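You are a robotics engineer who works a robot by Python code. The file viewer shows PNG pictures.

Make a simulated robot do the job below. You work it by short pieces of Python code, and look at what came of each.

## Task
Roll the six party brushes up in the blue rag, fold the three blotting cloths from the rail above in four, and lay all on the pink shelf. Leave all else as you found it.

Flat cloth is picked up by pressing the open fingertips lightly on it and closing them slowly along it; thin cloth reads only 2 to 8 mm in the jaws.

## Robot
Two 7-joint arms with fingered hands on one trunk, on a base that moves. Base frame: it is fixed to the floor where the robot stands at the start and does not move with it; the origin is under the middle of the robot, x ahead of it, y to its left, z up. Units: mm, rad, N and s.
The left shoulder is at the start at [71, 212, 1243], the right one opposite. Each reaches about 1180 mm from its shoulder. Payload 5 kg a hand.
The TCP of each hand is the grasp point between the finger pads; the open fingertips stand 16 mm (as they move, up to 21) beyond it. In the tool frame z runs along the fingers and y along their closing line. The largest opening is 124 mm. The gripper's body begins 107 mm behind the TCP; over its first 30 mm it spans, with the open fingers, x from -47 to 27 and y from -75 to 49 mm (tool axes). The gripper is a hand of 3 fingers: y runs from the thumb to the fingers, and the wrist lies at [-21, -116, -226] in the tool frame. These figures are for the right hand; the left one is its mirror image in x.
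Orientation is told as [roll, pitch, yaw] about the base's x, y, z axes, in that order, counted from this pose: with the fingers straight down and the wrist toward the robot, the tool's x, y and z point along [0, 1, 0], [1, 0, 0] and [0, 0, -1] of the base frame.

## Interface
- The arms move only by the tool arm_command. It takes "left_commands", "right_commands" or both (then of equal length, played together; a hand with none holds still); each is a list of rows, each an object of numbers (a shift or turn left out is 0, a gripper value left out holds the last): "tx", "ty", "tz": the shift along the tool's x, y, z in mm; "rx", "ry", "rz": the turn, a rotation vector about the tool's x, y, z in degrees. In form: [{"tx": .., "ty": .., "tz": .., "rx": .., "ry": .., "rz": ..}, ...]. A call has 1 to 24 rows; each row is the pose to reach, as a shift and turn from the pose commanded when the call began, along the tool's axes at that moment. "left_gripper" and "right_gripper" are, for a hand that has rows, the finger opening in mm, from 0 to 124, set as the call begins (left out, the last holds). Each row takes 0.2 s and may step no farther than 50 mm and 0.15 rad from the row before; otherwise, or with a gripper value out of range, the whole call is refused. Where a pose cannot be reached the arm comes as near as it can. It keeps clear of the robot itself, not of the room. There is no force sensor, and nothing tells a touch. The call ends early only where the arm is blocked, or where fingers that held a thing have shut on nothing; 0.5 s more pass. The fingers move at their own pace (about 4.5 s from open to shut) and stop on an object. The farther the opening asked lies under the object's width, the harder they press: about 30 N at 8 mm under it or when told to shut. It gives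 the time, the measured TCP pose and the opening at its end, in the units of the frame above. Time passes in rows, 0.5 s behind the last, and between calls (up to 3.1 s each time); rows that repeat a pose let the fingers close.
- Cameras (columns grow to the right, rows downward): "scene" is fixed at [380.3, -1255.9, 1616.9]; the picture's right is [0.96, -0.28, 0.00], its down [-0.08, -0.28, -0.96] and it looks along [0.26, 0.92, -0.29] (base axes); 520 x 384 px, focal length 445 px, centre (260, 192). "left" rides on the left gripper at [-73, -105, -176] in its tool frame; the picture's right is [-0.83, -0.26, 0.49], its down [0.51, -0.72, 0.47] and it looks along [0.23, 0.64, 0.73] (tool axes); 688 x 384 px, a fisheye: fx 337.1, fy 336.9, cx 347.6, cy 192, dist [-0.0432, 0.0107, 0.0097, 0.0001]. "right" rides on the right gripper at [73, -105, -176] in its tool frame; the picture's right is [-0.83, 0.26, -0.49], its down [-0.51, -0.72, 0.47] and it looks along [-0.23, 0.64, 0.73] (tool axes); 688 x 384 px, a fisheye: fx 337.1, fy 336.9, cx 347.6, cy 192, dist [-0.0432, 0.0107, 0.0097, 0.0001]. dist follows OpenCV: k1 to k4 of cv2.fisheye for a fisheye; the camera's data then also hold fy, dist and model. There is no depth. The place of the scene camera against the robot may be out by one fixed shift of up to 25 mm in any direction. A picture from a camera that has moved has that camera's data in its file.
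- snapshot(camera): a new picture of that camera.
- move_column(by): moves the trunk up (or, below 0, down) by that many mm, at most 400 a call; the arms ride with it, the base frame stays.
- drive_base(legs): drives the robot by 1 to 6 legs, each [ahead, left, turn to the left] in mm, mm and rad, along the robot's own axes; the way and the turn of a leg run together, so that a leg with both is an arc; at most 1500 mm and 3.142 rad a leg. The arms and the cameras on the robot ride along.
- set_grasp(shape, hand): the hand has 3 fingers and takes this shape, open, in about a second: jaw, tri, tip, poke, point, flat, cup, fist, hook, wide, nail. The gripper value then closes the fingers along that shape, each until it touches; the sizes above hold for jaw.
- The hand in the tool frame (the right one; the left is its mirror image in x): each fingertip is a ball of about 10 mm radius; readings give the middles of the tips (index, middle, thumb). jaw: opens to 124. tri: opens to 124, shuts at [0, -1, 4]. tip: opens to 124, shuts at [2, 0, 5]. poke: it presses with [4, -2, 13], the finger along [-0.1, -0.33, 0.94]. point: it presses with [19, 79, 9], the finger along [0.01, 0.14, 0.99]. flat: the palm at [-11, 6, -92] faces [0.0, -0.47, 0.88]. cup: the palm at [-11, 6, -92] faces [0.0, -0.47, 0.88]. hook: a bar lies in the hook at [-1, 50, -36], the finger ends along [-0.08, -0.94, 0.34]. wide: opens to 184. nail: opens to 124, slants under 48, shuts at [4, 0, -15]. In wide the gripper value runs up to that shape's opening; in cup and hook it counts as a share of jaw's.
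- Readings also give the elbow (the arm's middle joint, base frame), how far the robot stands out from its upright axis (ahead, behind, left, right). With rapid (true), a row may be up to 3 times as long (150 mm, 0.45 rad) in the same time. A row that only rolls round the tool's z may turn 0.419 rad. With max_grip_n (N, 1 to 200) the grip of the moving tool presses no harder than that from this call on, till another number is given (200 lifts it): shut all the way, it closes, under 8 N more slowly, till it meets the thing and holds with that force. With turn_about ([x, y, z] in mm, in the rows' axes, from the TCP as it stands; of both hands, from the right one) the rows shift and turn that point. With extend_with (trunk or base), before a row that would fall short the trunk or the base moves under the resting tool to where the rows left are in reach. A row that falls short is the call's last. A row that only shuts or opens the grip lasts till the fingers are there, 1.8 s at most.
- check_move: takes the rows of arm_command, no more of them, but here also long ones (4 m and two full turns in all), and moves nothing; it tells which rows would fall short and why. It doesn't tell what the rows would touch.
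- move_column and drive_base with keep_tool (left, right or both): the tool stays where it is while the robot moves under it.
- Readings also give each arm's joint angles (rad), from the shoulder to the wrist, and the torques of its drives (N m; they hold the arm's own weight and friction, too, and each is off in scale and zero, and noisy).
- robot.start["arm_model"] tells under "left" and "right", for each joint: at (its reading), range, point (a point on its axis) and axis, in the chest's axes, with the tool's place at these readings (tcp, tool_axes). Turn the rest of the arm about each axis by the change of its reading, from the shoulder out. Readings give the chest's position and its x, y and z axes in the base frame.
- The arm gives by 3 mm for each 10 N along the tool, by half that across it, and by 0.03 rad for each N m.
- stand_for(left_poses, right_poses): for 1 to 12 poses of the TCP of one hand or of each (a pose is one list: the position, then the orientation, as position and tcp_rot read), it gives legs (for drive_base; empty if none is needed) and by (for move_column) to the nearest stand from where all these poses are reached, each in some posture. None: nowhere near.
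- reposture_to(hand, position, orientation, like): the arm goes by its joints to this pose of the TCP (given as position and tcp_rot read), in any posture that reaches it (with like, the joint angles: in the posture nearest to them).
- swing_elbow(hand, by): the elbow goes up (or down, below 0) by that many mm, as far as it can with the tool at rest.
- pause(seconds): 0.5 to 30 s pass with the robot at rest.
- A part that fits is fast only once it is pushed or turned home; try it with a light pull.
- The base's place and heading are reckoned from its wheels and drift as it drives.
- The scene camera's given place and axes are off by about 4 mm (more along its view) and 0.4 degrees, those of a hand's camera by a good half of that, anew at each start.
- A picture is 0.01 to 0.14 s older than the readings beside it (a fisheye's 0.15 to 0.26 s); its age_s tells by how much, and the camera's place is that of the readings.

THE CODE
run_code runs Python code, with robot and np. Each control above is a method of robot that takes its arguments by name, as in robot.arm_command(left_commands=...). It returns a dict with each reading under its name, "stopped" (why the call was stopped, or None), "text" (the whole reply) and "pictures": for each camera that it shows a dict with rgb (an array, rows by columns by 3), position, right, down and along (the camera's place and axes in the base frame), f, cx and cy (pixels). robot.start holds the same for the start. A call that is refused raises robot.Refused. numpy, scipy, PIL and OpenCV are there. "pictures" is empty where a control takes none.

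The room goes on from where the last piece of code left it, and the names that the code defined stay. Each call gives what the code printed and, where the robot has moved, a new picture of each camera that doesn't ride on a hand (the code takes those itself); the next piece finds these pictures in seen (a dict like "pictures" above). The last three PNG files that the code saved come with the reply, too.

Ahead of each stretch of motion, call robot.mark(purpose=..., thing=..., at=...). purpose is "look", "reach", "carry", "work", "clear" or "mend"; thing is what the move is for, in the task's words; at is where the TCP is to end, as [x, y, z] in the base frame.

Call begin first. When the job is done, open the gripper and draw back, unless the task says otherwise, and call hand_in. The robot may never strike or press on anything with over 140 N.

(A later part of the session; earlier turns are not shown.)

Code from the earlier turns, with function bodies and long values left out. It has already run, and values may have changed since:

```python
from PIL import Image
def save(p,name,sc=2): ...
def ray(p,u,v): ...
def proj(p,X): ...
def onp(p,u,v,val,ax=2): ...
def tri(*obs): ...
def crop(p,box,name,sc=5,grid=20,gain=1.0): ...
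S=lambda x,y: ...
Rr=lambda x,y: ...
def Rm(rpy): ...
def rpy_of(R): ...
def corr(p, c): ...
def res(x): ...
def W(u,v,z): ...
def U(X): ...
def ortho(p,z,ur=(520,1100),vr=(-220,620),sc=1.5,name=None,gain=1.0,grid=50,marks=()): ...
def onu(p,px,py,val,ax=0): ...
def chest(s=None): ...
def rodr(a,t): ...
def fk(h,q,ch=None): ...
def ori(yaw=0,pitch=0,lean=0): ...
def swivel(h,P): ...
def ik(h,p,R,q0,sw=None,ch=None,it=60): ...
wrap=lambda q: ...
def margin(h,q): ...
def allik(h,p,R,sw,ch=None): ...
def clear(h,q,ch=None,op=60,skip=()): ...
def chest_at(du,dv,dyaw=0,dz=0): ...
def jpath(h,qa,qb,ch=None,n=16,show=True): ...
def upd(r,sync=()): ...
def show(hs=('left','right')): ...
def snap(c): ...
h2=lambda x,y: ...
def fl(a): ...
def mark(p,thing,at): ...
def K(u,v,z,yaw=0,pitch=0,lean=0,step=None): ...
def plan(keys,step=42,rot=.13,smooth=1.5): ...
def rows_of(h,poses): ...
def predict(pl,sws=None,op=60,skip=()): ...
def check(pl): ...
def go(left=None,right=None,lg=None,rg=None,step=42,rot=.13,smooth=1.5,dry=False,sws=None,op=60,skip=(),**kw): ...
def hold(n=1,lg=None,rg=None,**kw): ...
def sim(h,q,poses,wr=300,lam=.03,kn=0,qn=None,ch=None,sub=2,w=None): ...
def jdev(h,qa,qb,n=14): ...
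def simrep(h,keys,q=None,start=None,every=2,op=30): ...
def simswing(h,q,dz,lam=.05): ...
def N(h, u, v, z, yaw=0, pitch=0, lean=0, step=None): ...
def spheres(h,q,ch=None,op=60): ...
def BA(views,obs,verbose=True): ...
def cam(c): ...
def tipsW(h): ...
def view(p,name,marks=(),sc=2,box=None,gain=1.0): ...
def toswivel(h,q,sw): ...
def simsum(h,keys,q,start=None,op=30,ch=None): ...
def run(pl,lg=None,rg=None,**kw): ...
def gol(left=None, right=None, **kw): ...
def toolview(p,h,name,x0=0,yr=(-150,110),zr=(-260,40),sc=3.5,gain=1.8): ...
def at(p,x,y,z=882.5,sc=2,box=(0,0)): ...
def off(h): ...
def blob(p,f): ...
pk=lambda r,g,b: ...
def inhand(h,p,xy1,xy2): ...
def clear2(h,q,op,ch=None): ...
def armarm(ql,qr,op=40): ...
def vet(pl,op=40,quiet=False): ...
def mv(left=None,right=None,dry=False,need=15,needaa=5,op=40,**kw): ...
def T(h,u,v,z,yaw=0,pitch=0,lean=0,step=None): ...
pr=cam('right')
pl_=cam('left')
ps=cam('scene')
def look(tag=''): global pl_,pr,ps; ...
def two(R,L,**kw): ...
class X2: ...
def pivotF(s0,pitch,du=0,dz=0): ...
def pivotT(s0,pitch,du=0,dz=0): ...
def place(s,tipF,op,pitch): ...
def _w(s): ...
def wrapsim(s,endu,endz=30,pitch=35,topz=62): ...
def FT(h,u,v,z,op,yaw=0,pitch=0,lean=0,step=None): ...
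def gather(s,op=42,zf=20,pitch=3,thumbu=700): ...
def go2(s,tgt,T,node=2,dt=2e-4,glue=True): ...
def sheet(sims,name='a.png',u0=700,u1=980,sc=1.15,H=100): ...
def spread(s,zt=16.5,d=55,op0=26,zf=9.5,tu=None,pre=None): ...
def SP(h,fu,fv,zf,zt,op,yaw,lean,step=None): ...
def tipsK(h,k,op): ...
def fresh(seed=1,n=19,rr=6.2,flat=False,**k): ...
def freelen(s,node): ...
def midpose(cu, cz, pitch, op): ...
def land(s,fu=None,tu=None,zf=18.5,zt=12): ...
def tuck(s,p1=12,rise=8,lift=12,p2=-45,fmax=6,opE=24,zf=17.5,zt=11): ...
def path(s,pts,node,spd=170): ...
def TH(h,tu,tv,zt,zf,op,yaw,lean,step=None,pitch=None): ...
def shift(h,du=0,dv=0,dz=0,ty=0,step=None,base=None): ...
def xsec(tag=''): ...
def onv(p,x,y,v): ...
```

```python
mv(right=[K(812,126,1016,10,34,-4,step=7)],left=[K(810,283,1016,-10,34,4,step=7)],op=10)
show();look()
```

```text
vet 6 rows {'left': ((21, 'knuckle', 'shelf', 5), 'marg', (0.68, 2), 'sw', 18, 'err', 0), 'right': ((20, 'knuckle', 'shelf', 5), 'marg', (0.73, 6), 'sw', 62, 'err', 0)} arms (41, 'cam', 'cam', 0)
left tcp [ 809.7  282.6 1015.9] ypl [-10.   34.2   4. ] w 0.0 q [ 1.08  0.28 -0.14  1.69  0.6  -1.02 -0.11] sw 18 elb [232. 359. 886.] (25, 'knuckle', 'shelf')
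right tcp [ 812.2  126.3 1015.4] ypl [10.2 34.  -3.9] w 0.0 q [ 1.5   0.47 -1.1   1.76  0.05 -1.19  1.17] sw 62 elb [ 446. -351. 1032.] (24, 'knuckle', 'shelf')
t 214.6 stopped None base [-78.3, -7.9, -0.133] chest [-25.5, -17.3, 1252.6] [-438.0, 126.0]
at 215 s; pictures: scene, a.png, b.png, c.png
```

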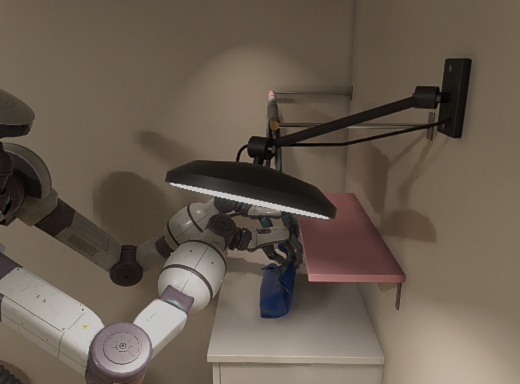

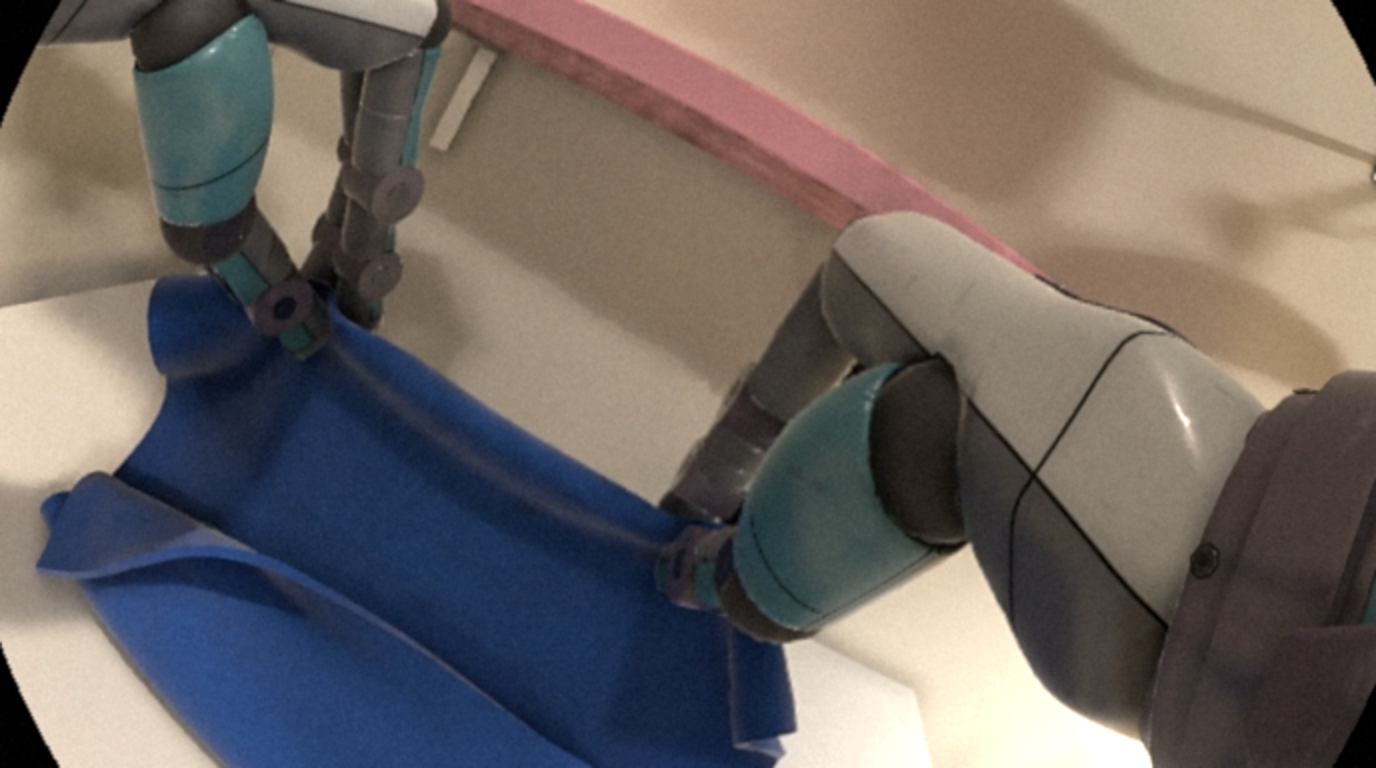

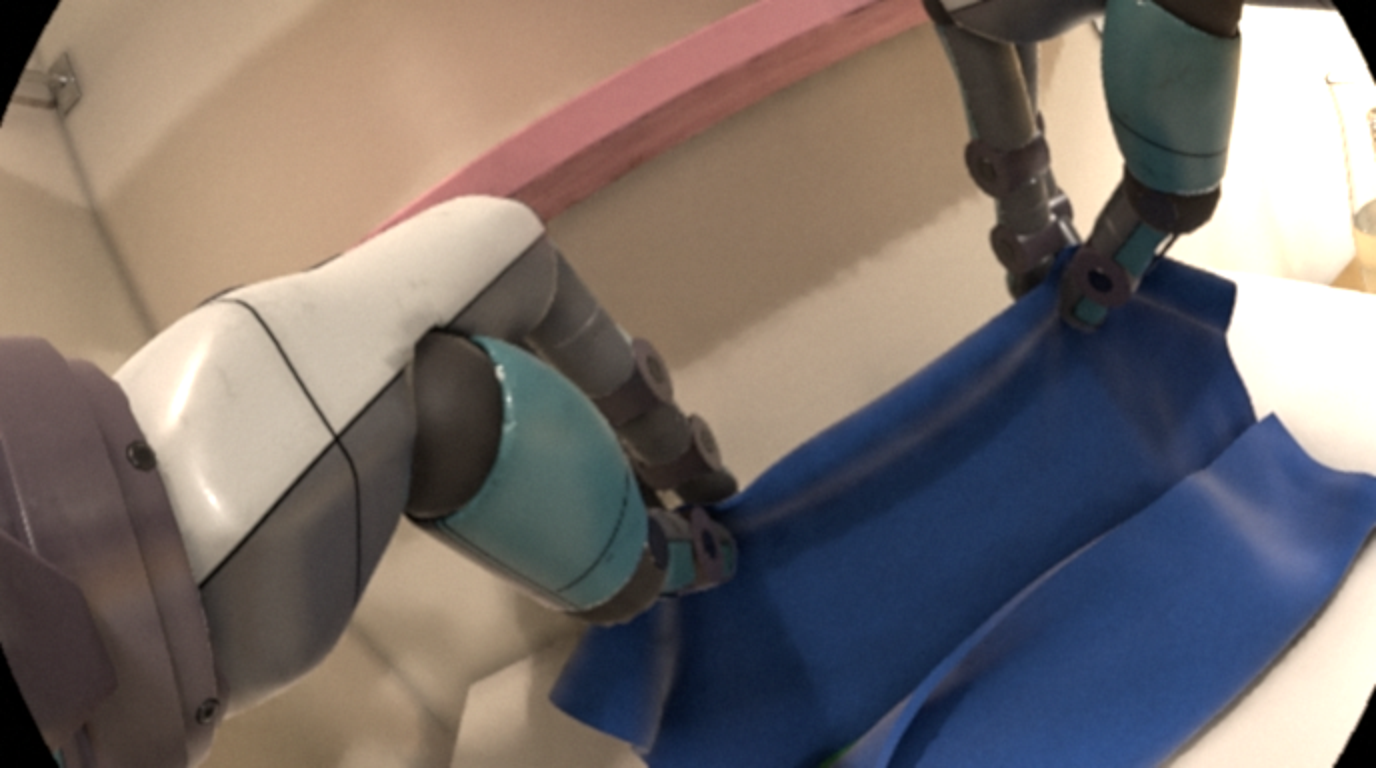

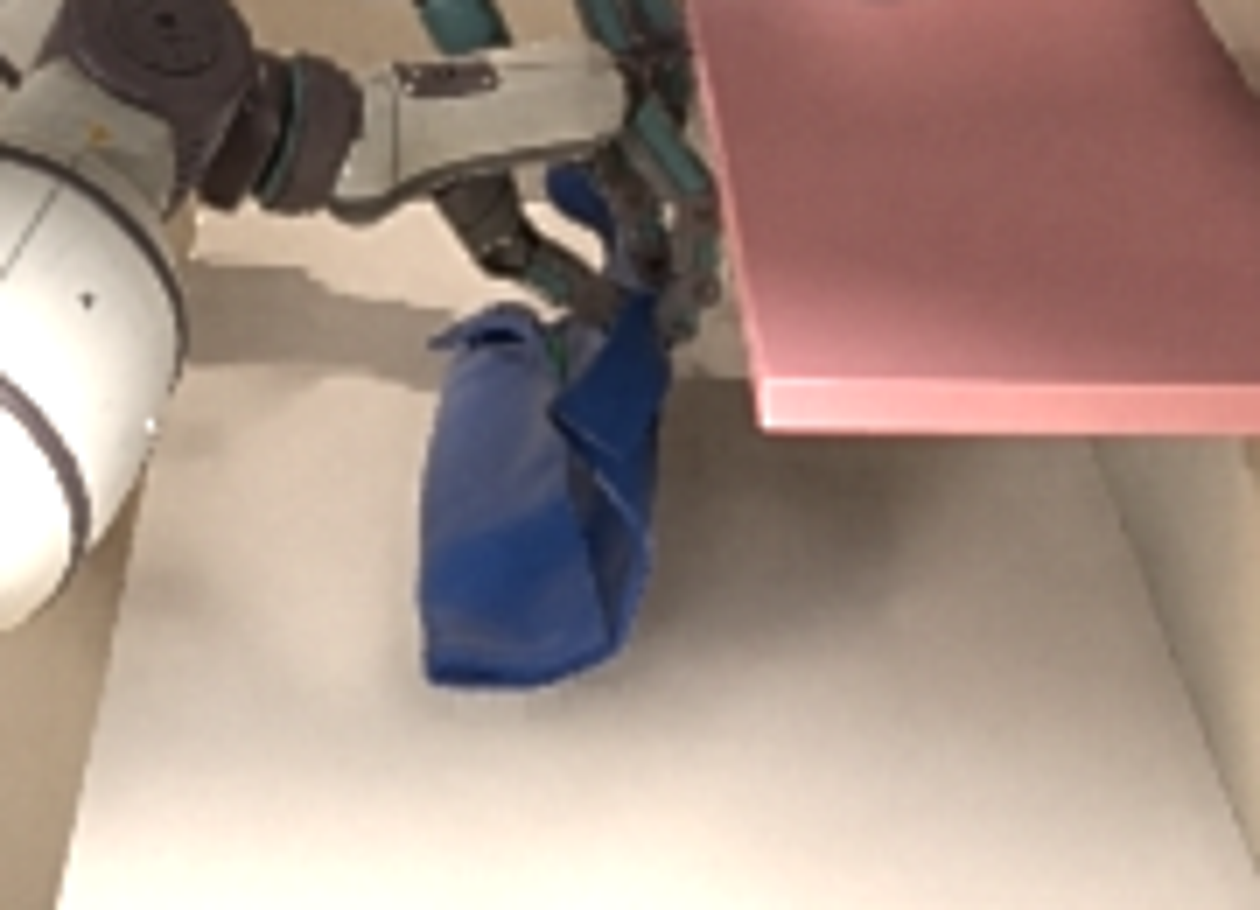

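```python
for nm,p,pts in [('R',pr,[(150,685),(210,755),(100,615)]),('L',pl_,[(1200,735),(1290,635),(1350,550)])]:
    for xy in pts: print(nm,'fold',at(p,*xy,888))
for nm,p,pts in [('R',pr,[(200,545),(300,580),(420,650),(560,745)]),('L',pl_,[(920,700),(1000,615),(1100,540),(1200,470),(1272,415)])]:
    for xy in pts: print(nm,'edge',[onu(p,*h2(*xy),u) for u in (765,780,795)])
S7=lambda x,y:(200+x/7-.5,220+y/7-.5)
for xy in [(420,600),(425,480),(440,400),(600,610),(650,560),(540,685),(620,650)]: print(xy,at(ps,*xy,890,sc=7,box=(200,220)),at(ps,*xy,915,sc=7,box=(200,220)))
print('green',U(tri((ps,*S7(558,350)),(pl_,*h2(835,760)))[0]),U(tri((ps,*S7(552,335)),(pr,*h2(212,525)))[0]))
print('R corner of flap',U(tri((ps,*S7(612,640)),(pl_,*h2(1272,415)))[0]),tri((ps,*S7(612,640)),(pl_,*h2(1272,415)))[1])
print('L corner of flap',U(tri((ps,*S7(432,345)),(pr,*h2(38,568)))[0]),tri((ps,*S7(432,345)),(pr,*h2(38,568)))[1])
view(ps,'c.png',sc=14,box=(245,250,315,325),gain=2.2)
view(pr,'a.png',sc=4,box=(0,130,344,384),gain=2.2)
```

```text
R fold [718.8 258.7 888. ]
R fold [714.4 224.8 888. ]
R fold [724.2 294.  888. ]
L fold [710.8 174.4 888. ]
L fold [714.3 123.2 888. ]
L fold [718.8  76.1 888. ]
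R edge [array([765. , 277.1, 917.6]), array([780. , 289.7, 898.1]), array([795. , 302.2, 878.5])]
R edge [array([765. , 229.1, 942. ]), array([780. , 236.8, 924.9]), array([795. , 244.5, 907.7])]
R edge [array([765. , 181.2, 950.2]), array([780., 184., 934.]), array([795. , 186.9, 917.7])]
R edge [array([765. , 127.9, 946.5]), array([780. , 125.4, 929.8]), array([795. , 122.8, 913.1])]
L edge [array([765. , 248.1, 934.2]), array([780. , 247.3, 917.4]), array([795. , 246.6, 900.6])]
L edge [array([765. , 212.6, 947.9]), array([780. , 208.4, 932.4]), array([795. , 204.1, 916.9])]
L edge [array([765. , 169.7, 947.5]), array([780. , 161.2, 932. ]), array([795. , 152.8, 916.5])]
L edge [array([765. , 117.9, 940.2]), array([780. , 104.3, 923.9]), array([795. ,  90.8, 907.7])]
L edge [array([765. ,  69. , 932.5]), array([780. ,  50.7, 915.5]), array([795. ,  32.4, 898.6])]
(420, 600) [714.6  89.  890. ] [715.4  47.6 915. ]
(425, 480) [715.1 192.  890. ] [715.8 146.9 915. ]
(440, 400) [721.  269.7 890. ] [721.5 221.8 915. ]
(600, 610) [790.9  82.3 890. ] [789.   41.1 915. ]
(650, 560) [814.2 123.3 890. ] [811.5  80.7 915. ]
(540, 685) [764.5  25.1 890. ] [763.5 -14.  915. ]
(620, 650) [798.1  51.6 890. ] [795.9  11.5 915. ]
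green [778.86519688 284.41347556 910.8       ] [774.97923084 280.38864415 919.8       ]
R corner of flap [792.79593855  36.81195207 903.        ] [1.3, 1.3]
L corner of flap [715.76462463 325.43051813 890.6       ] [0.8, 0.8]
at 215 s; pictures: c.png, a.png
```

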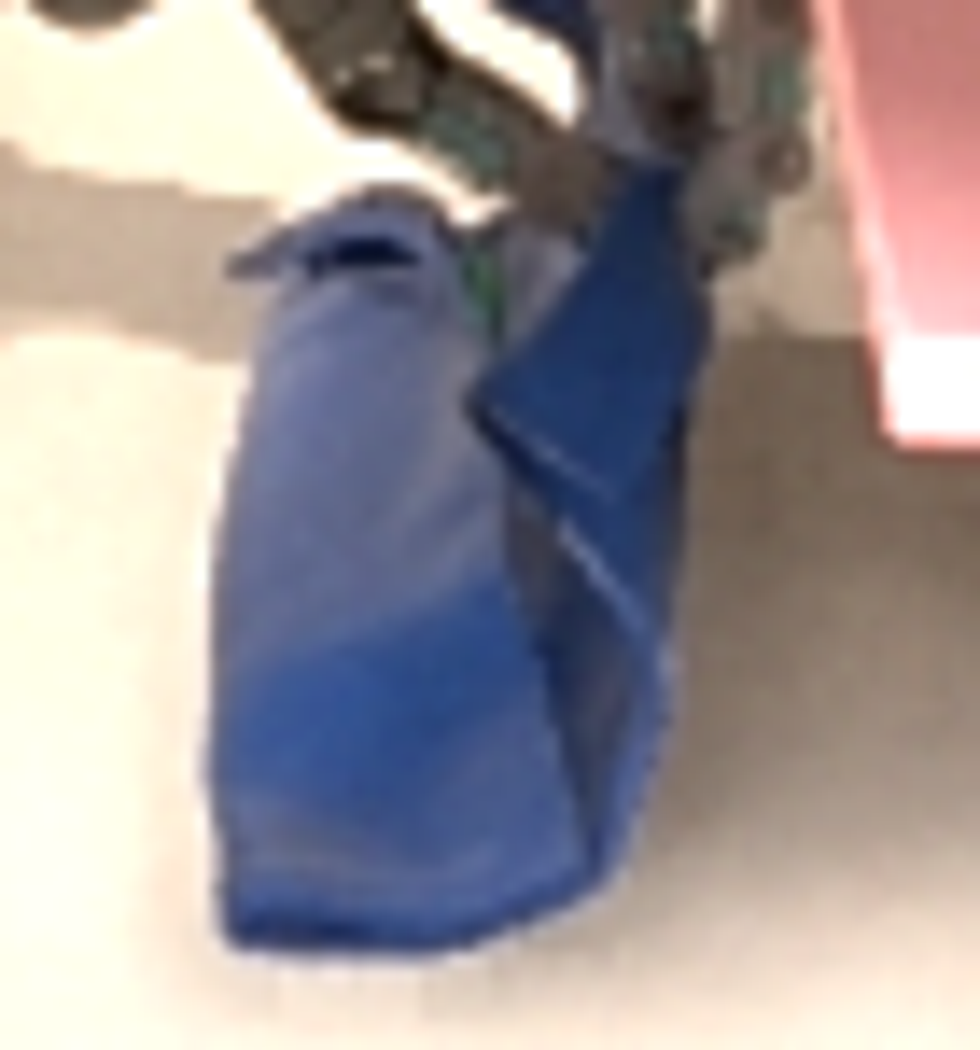

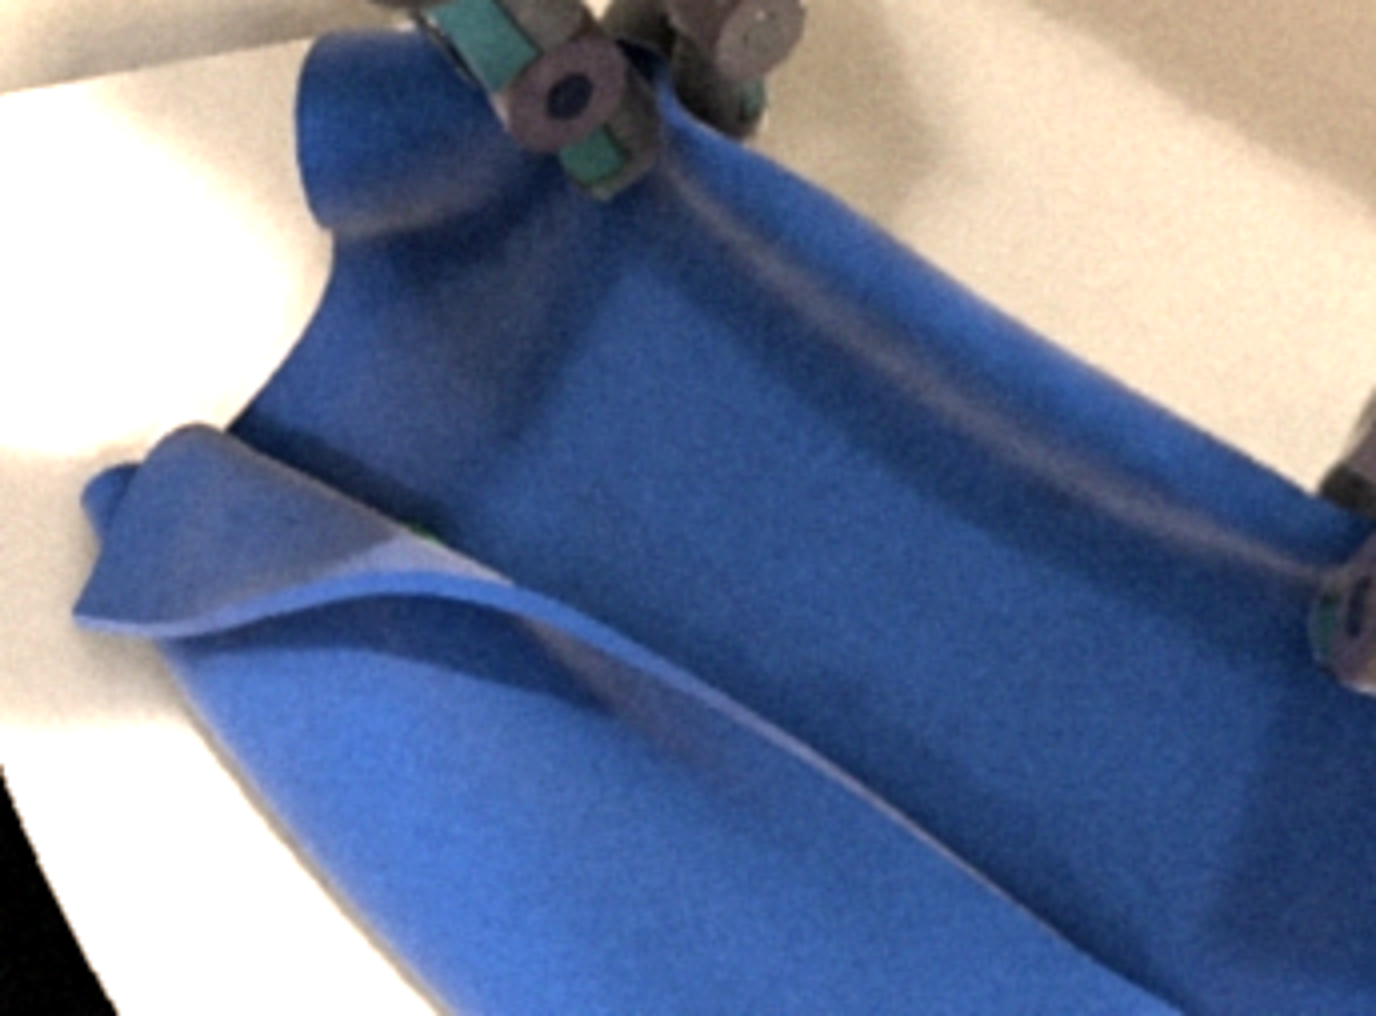

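```python
mv(right=[K(797,126,1040,10,34,-4,step=5)],left=[K(795,283,1040,-10,34,4,step=5)],op=10)
show();look()
```

```text
vet 8 rows {'left': ((18, 'knuckle', 'shelf', 2), 'marg', (0.68, 2), 'sw', 18, 'err', 0), 'right': ((16, 'knuckle', 'shelf', 3), 'marg', (0.7, 4), 'sw', 62, 'err', 0)} arms (47, 'cam', 'cam', 0)
left tcp [ 794.8  282.5 1039.6] ypl [-9.8 34.1  4. ] w 0.0 q [ 1.09  0.29 -0.13  1.74  0.6  -1.07 -0.08] sw 18 elb [232. 366. 889.] (22, 'knuckle', 'shelf')
right tcp [ 797.1  126.3 1039.8] ypl [10.2 34.  -3.9] w 0.0 q [ 1.52  0.47 -1.08  1.81  0.07 -1.25  1.15] sw 61 elb [ 450. -352. 1038.] (19, 'knuckle', 'shelf')
t 219.5 stopped None base [-78.3, -7.9, -0.133] chest [-25.6, -17.3, 1252.6] [-438.0, 126.0]
at 220 s; pictures: scene, a.png, b.png, c.png
```

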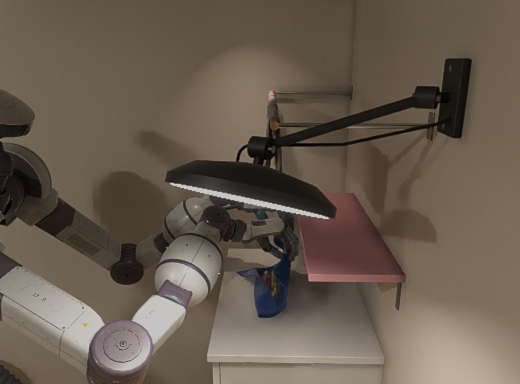

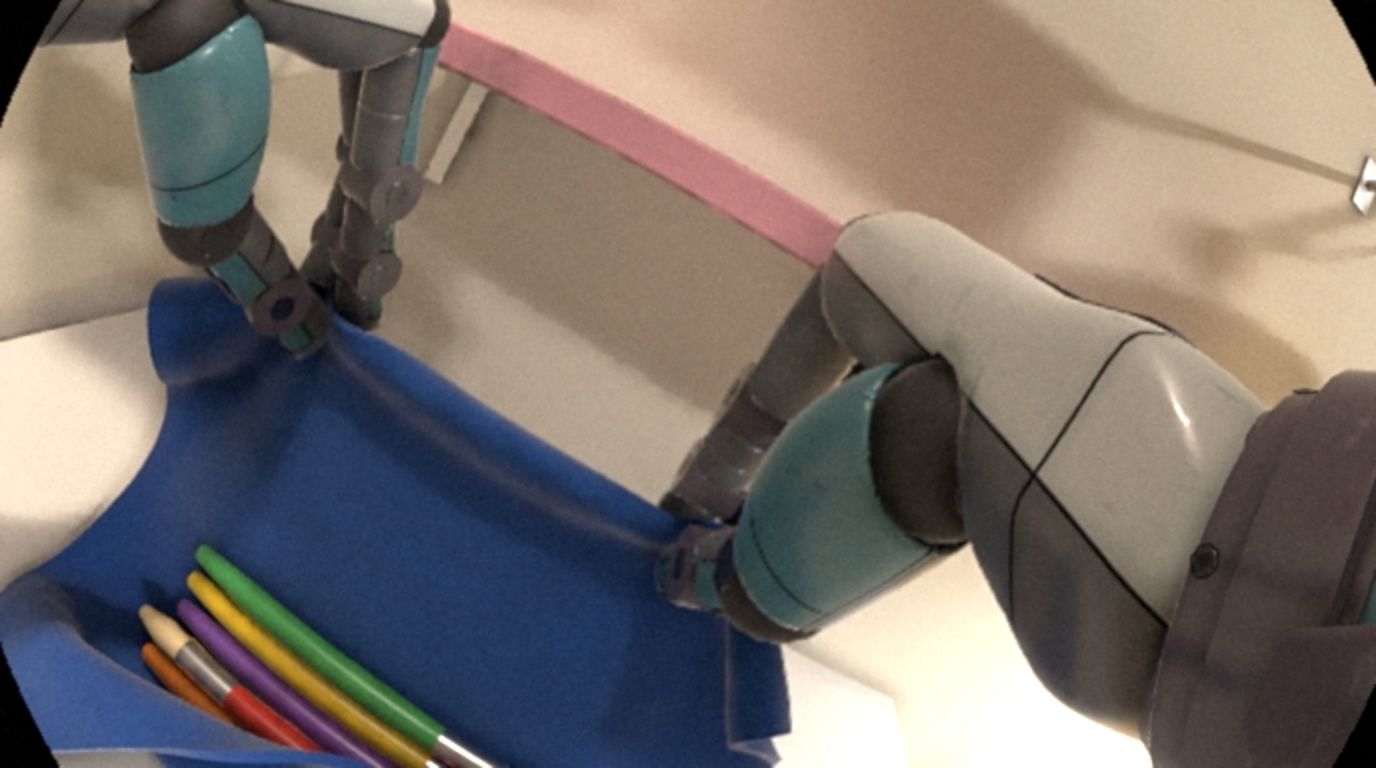

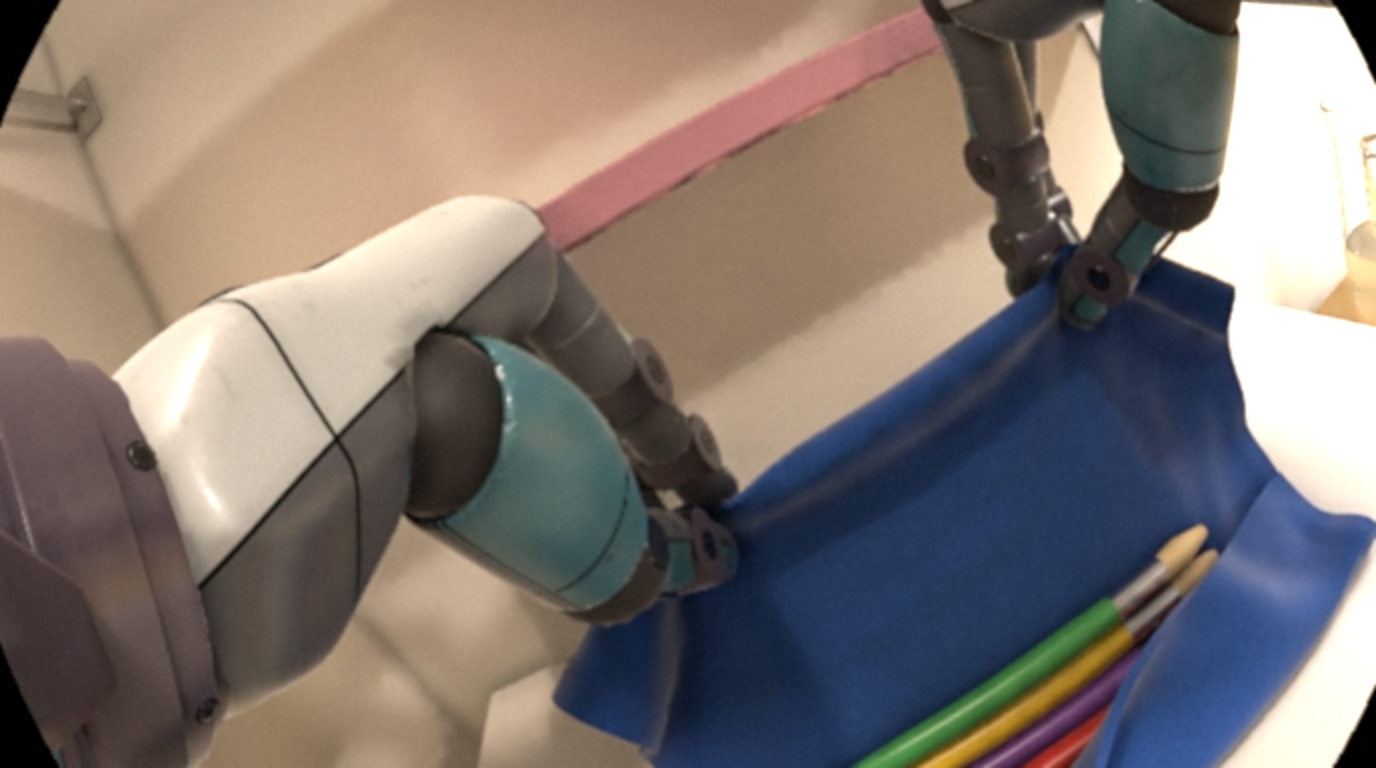

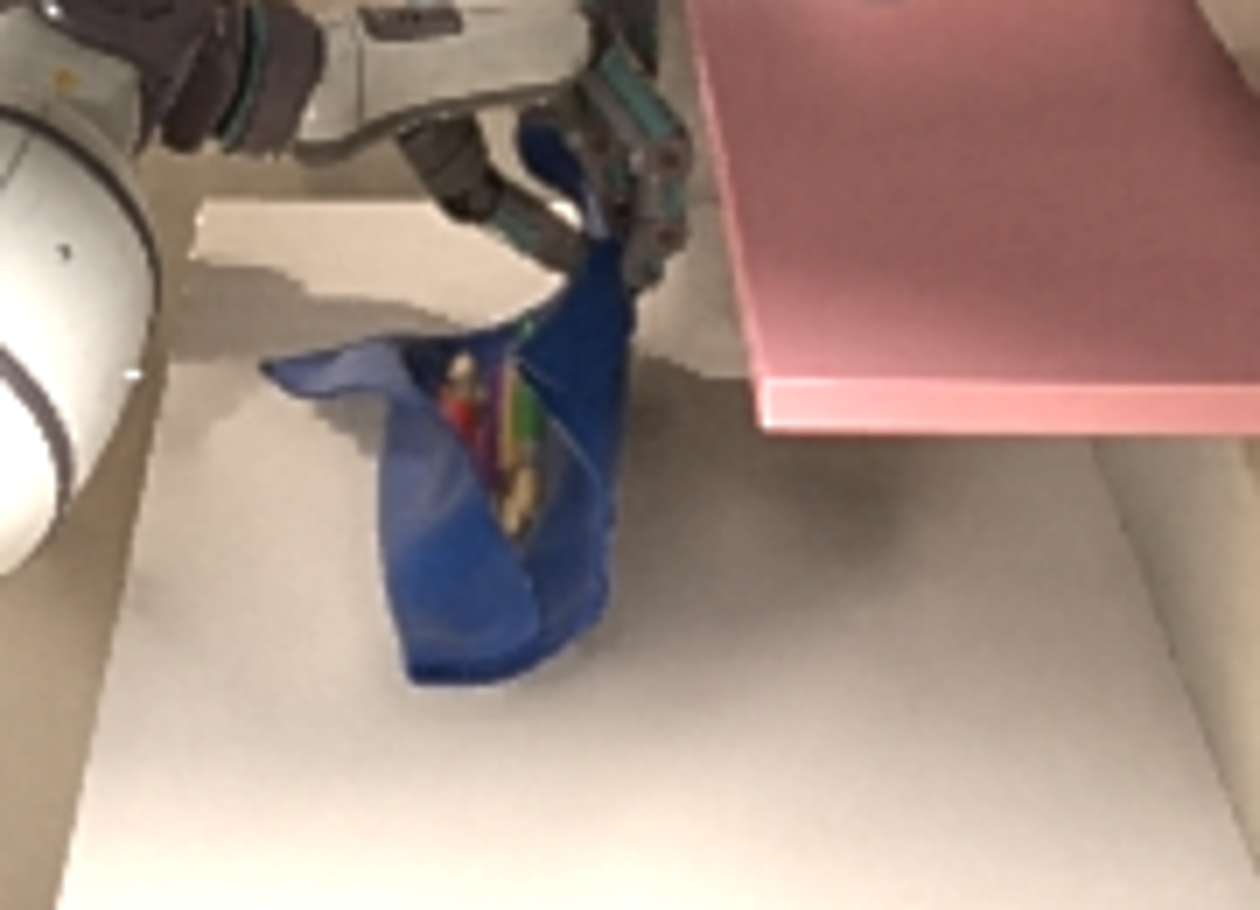

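```python
view(ps,'c.png',sc=14,box=(230,250,305,325),gain=2.2)
view(pr,'a.png',sc=4,box=(0,200,344,384),gain=1.8)
view(pl_,'b.png',sc=4,box=(380,200,688,384),gain=1.8)
def T2(*o):
    X,e=tri(*o);return U(X).round(0),e
print('green L',T2((ps,*S7(527,327)),(pr,*h2(203,552))))
print('red tip',T2((ps,*S7(462,360)),(pr,*h2(147,610))))
print('green ferrule',T2((pl_,*h2(1110,612)),(pr,*h2(440,745))))
print('yellow ferrule',T2((pl_,*h2(1125,640)),(pr,*h2(430,765))))
print('flap L corner',T2((ps,*S7(262,368)),(pr,*h2(30,760))), at(ps,262,368,880,7,(200,220)))
print('flap R corner',T2((ps,*S7(538,635)),(pl_,*h2(1278,475))))
for nm,xy in dict(green=(203,552),yellow=(193,580),purple=(185,607),red=(147,610),orange=(150,650)).items(): print(nm,onu(pr,*h2(*xy),296,1),onu(pr,*h2(*xy),303,1))
```

```text
green L (array([763., 286., 922.]), [0.8, 0.8])
red tip (array([732., 289., 902.]), [1.1, 1.1])
green ferrule (array([768., 162., 912.]), [0.3, 0.3])
yellow ferrule (array([763., 162., 899.]), [1.8, 1.8])
flap L corner (array([642., 261., 913.]), [6.7, 6.7]) [631.7 321.2 880. ]
flap R corner (array([766.,  47., 901.]), [1.9, 1.9])
green [775.9 296.  906.3] [784.4 303.  895.1]
yellow [770.6 296.  890.9] [778.9 303.  878.9]
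purple [766.2 296.  874.7] [774.2 303.  861.9]
red [739.4 296.  891.8] [746.1 303.  879.8]
orange [741.4 296.  861.2] [748.2 303.  847.8]
at 220 s; pictures: c.png, a.png, b.png
```

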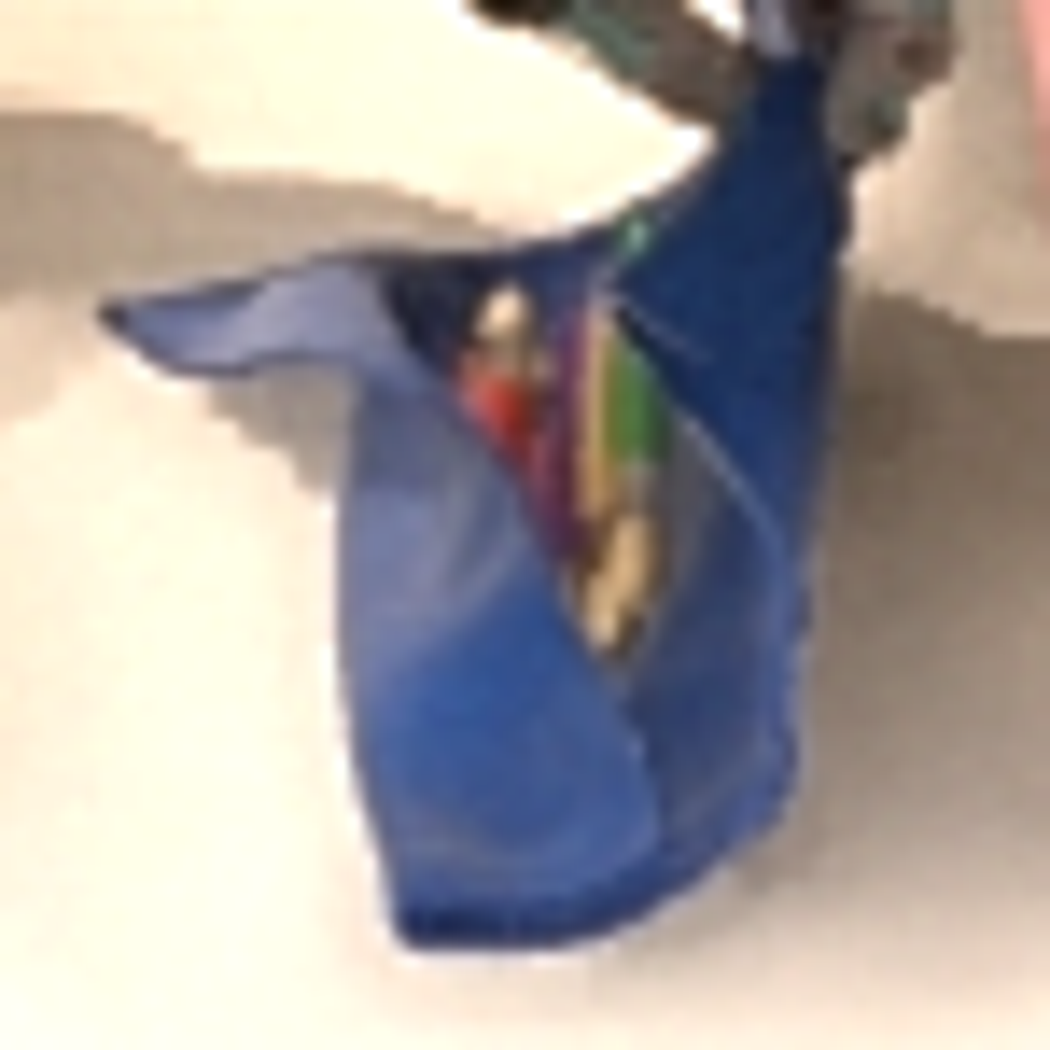

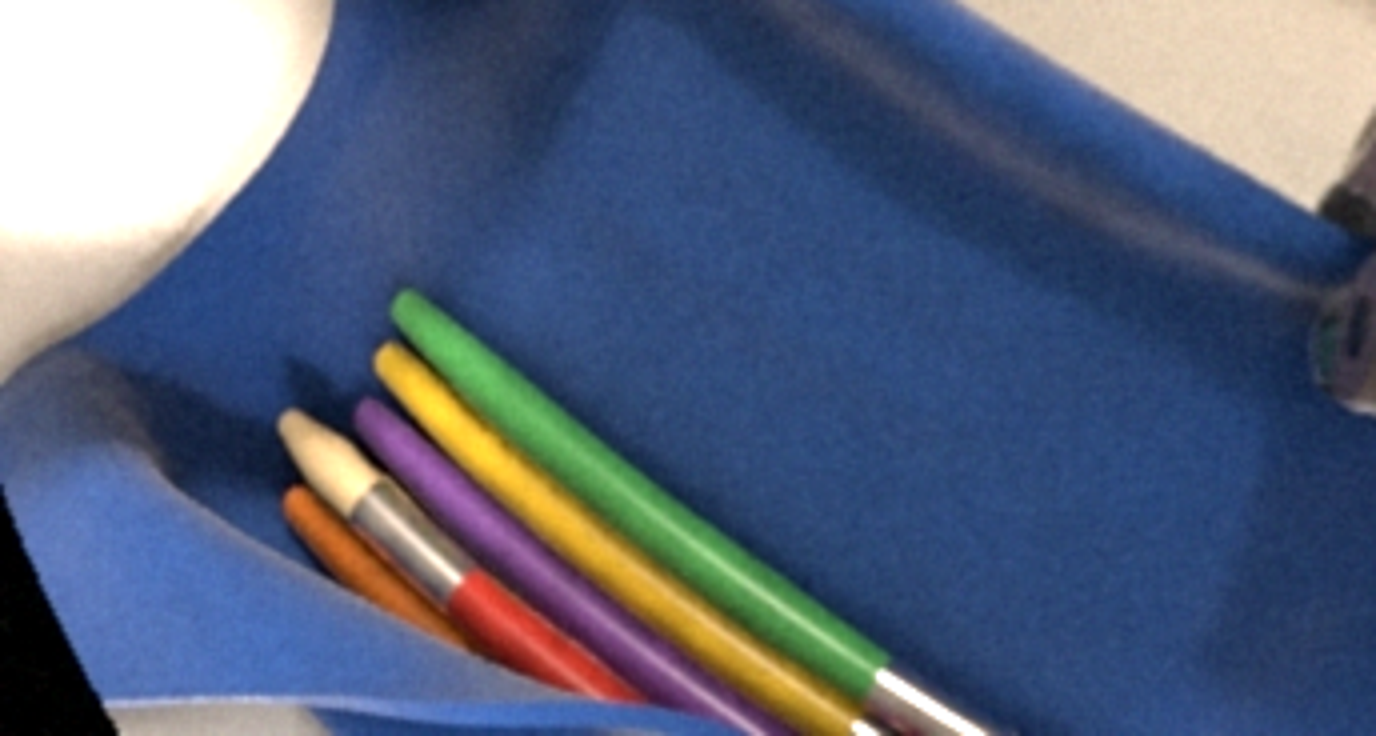

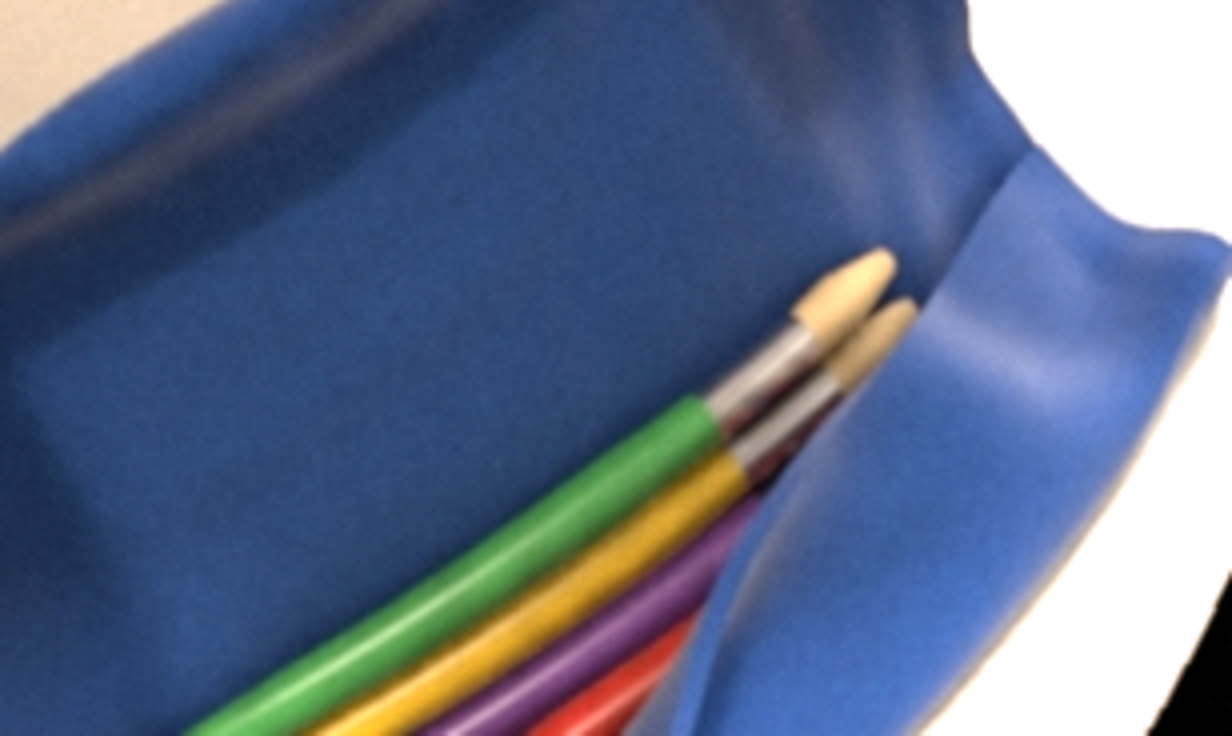

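```python
kR=[K(808,126,1012,10,34,-4,step=14),K(862,126,962,10,28,-4,step=12),K(912,126,910,10,18,-4,step=10)]
kL=[K(806,283,1012,-10,34,4,step=14),K(860,283,963,-10,28,4,step=12),K(910,283,912,-10,18,4,step=10)]
mv(right=kR,left=kL,op=10)
show();look()
```

```text
vet 17 rows {'left': ((11, 'palm', 'shelf', 6), 'marg', (0.6, 2), 'sw', 18, 'err', 0), 'right': ((11, 'palm', 'shelf', 6), 'marg', (0.71, 4), 'sw', 62, 'err', 0)} arms (36, 'cam', 'cam', 15)
Traceback (most recent call last):
  File "code124", line 3, in <module>
    mv(right=kR,left=kL,op=10)
    ~~^^^^^^^^^^^^^^^^^^^^^^^^
  File "code61", line 34, in mv
    assert w>=need and aa>=needaa,'too close, not moved'
           ^^^^^^^^^^^^^^^^^^^^^^
AssertionError: too close, not moved
at 220 s; pictures: none, as the robot has not moved
```

```python
kR=[K(803,126,1008,10,35,-4,step=14),K(853,126,950,10,32,-4,step=12),K(911,126,910,10,20,-4,step=10)]
kL=[K(801,283,1008,-10,35,4,step=14),K(851,283,951,-10,32,4,step=12),K(909,283,912,-10,20,4,step=10)]
mv(right=kR,left=kL,op=10)
show();look()
```

```text
vet 18 rows {'left': ((20, 'knuckle', 'shelf', 0), 'marg', (0.6, 2), 'sw', 18, 'err', 0), 'right': ((18, 'knuckle', 'shelf', 0), 'marg', (0.71, 4), 'sw', 62, 'err', 0)} arms (38, 'cam', 'cam', 16)
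left tcp [908.5 282.6 912.2] ypl [-10.2  20.1   4. ] w 0.0 q [ 1.3   0.23 -0.3   1.18  0.63 -0.96 -0.17] sw 22 elb [309. 349. 953.] (51, 'flange', 'shelf')
right tcp [910.7 126.1 910. ] ypl [ 9.9 19.9 -3.9] w 0.0 q [ 1.56  0.35 -1.12  1.3   0.31 -0.99  1.01] sw 62 elb [ 466. -292. 1045.] (36, 'wrist', 'shelf')
t 223.7 stopped None base [-78.3, -7.9, -0.133] chest [-26.0, -17.5, 1253.4] [-438.0, 126.0]
at 224 s; pictures: scene, a.png, b.png, c.png
```

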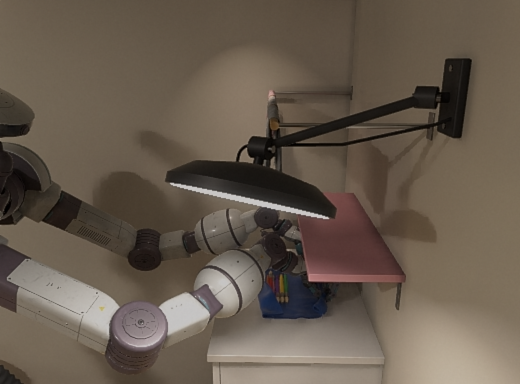

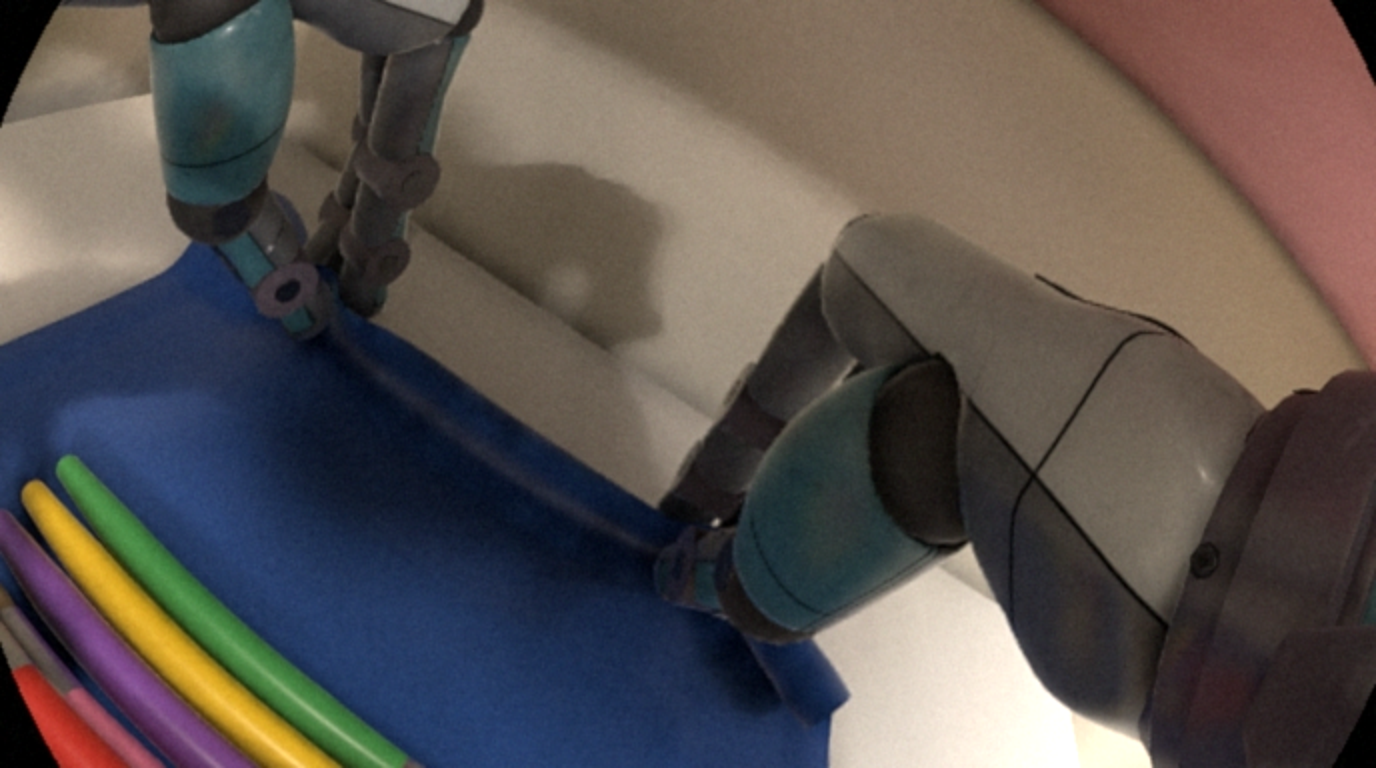

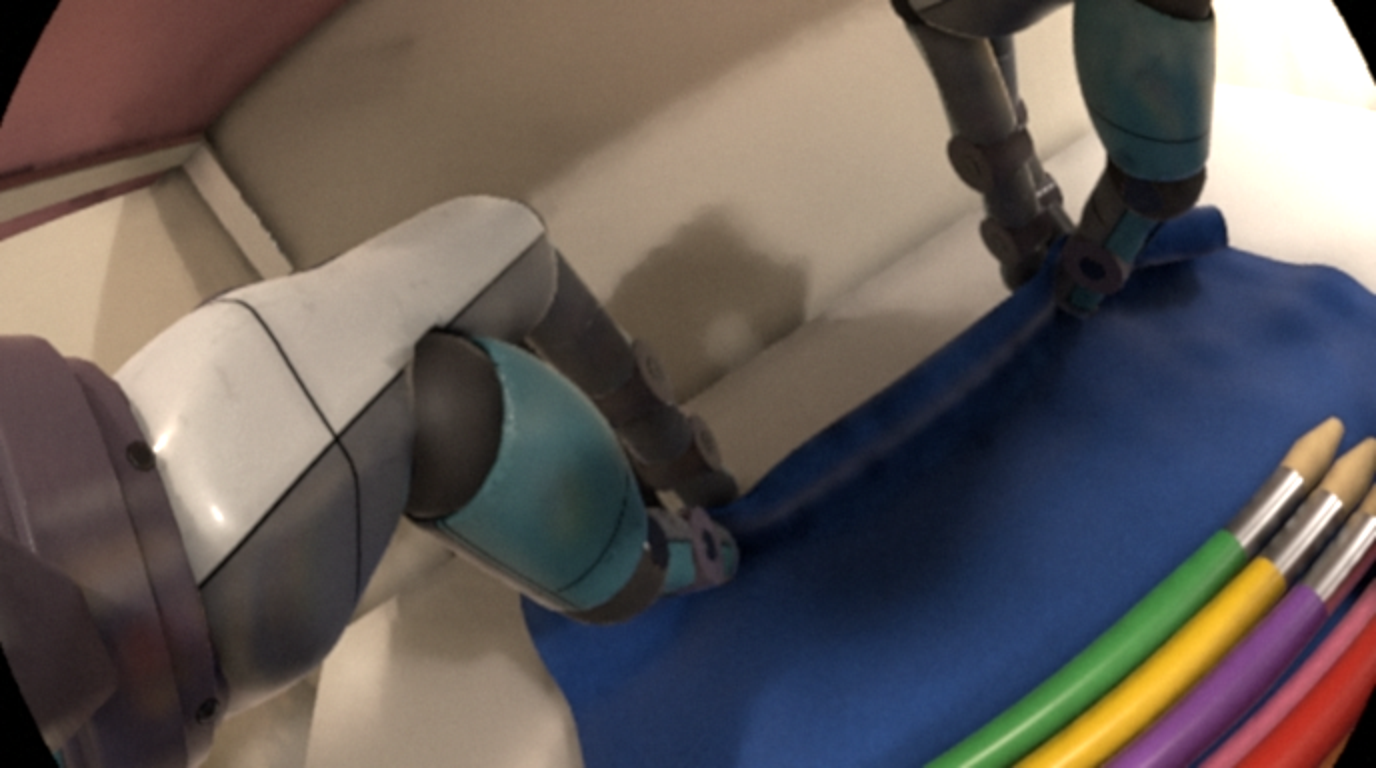

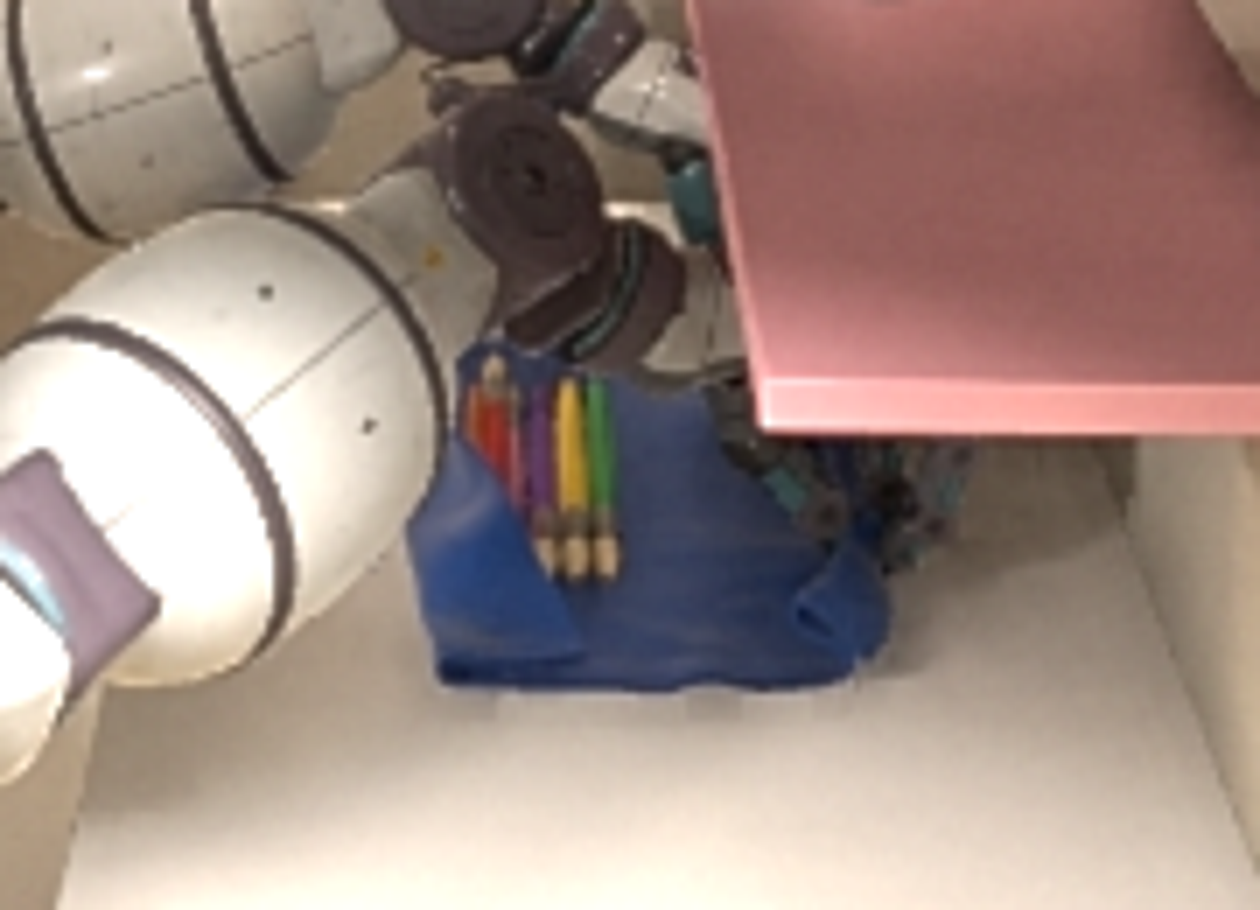

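```python
kR=[K(914,126,918,10,22,-4,step=2.5),K(906,126,940,10,27,-4,step=9),K(845,126,952,10,28,-4,step=28),K(715,124,962,10,6,-4,step=36)]
kL=[K(912,283,920,-10,22,4,step=2.5),K(904,283,941,-10,27,4,step=9),K(843,283,952,-10,28,4,step=28),K(705,286,962,-10,6,4,step=36)]
mark('reach','blue rag',(715,124,962))
mv(right=kR,left=kL,op=45,lg=50,rg=50)
show();look()
```

```text
vet 14 rows {'left': ((32, 'palm', 'shelf', 8), 'marg', (0.5, 6), 'sw', 28, 'err', 0), 'right': ((31, 'palm', 'shelf', 8), 'marg', (0.5, 6), 'sw', 60, 'err', 0)} arms (30, 'cam', 'cam', 13)
left tcp [704.5 285.6 961.7] ypl [-10.1   6.2   3.9] w 51.4 q [ 1.11  0.41 -0.26  1.78  0.65 -1.51  0.1 ] sw 28 elb [222. 417. 911.] (71, 'elbow', 'leftwall')
right tcp [715.3 123.7 962. ] ypl [ 9.8  6.1 -3.9] w 50.0 q [ 1.53  0.45 -1.08  1.8   0.51 -1.5   1.09] sw 61 elb [ 455. -339. 1042.] (80, 'palm', 'shelf')
t 227.1 stopped None base [-78.3, -7.9, -0.133] chest [-25.5, -17.4, 1252.8] [-438.0, 126.0]
at 227 s; pictures: scene, a.png, b.png, c.png
```

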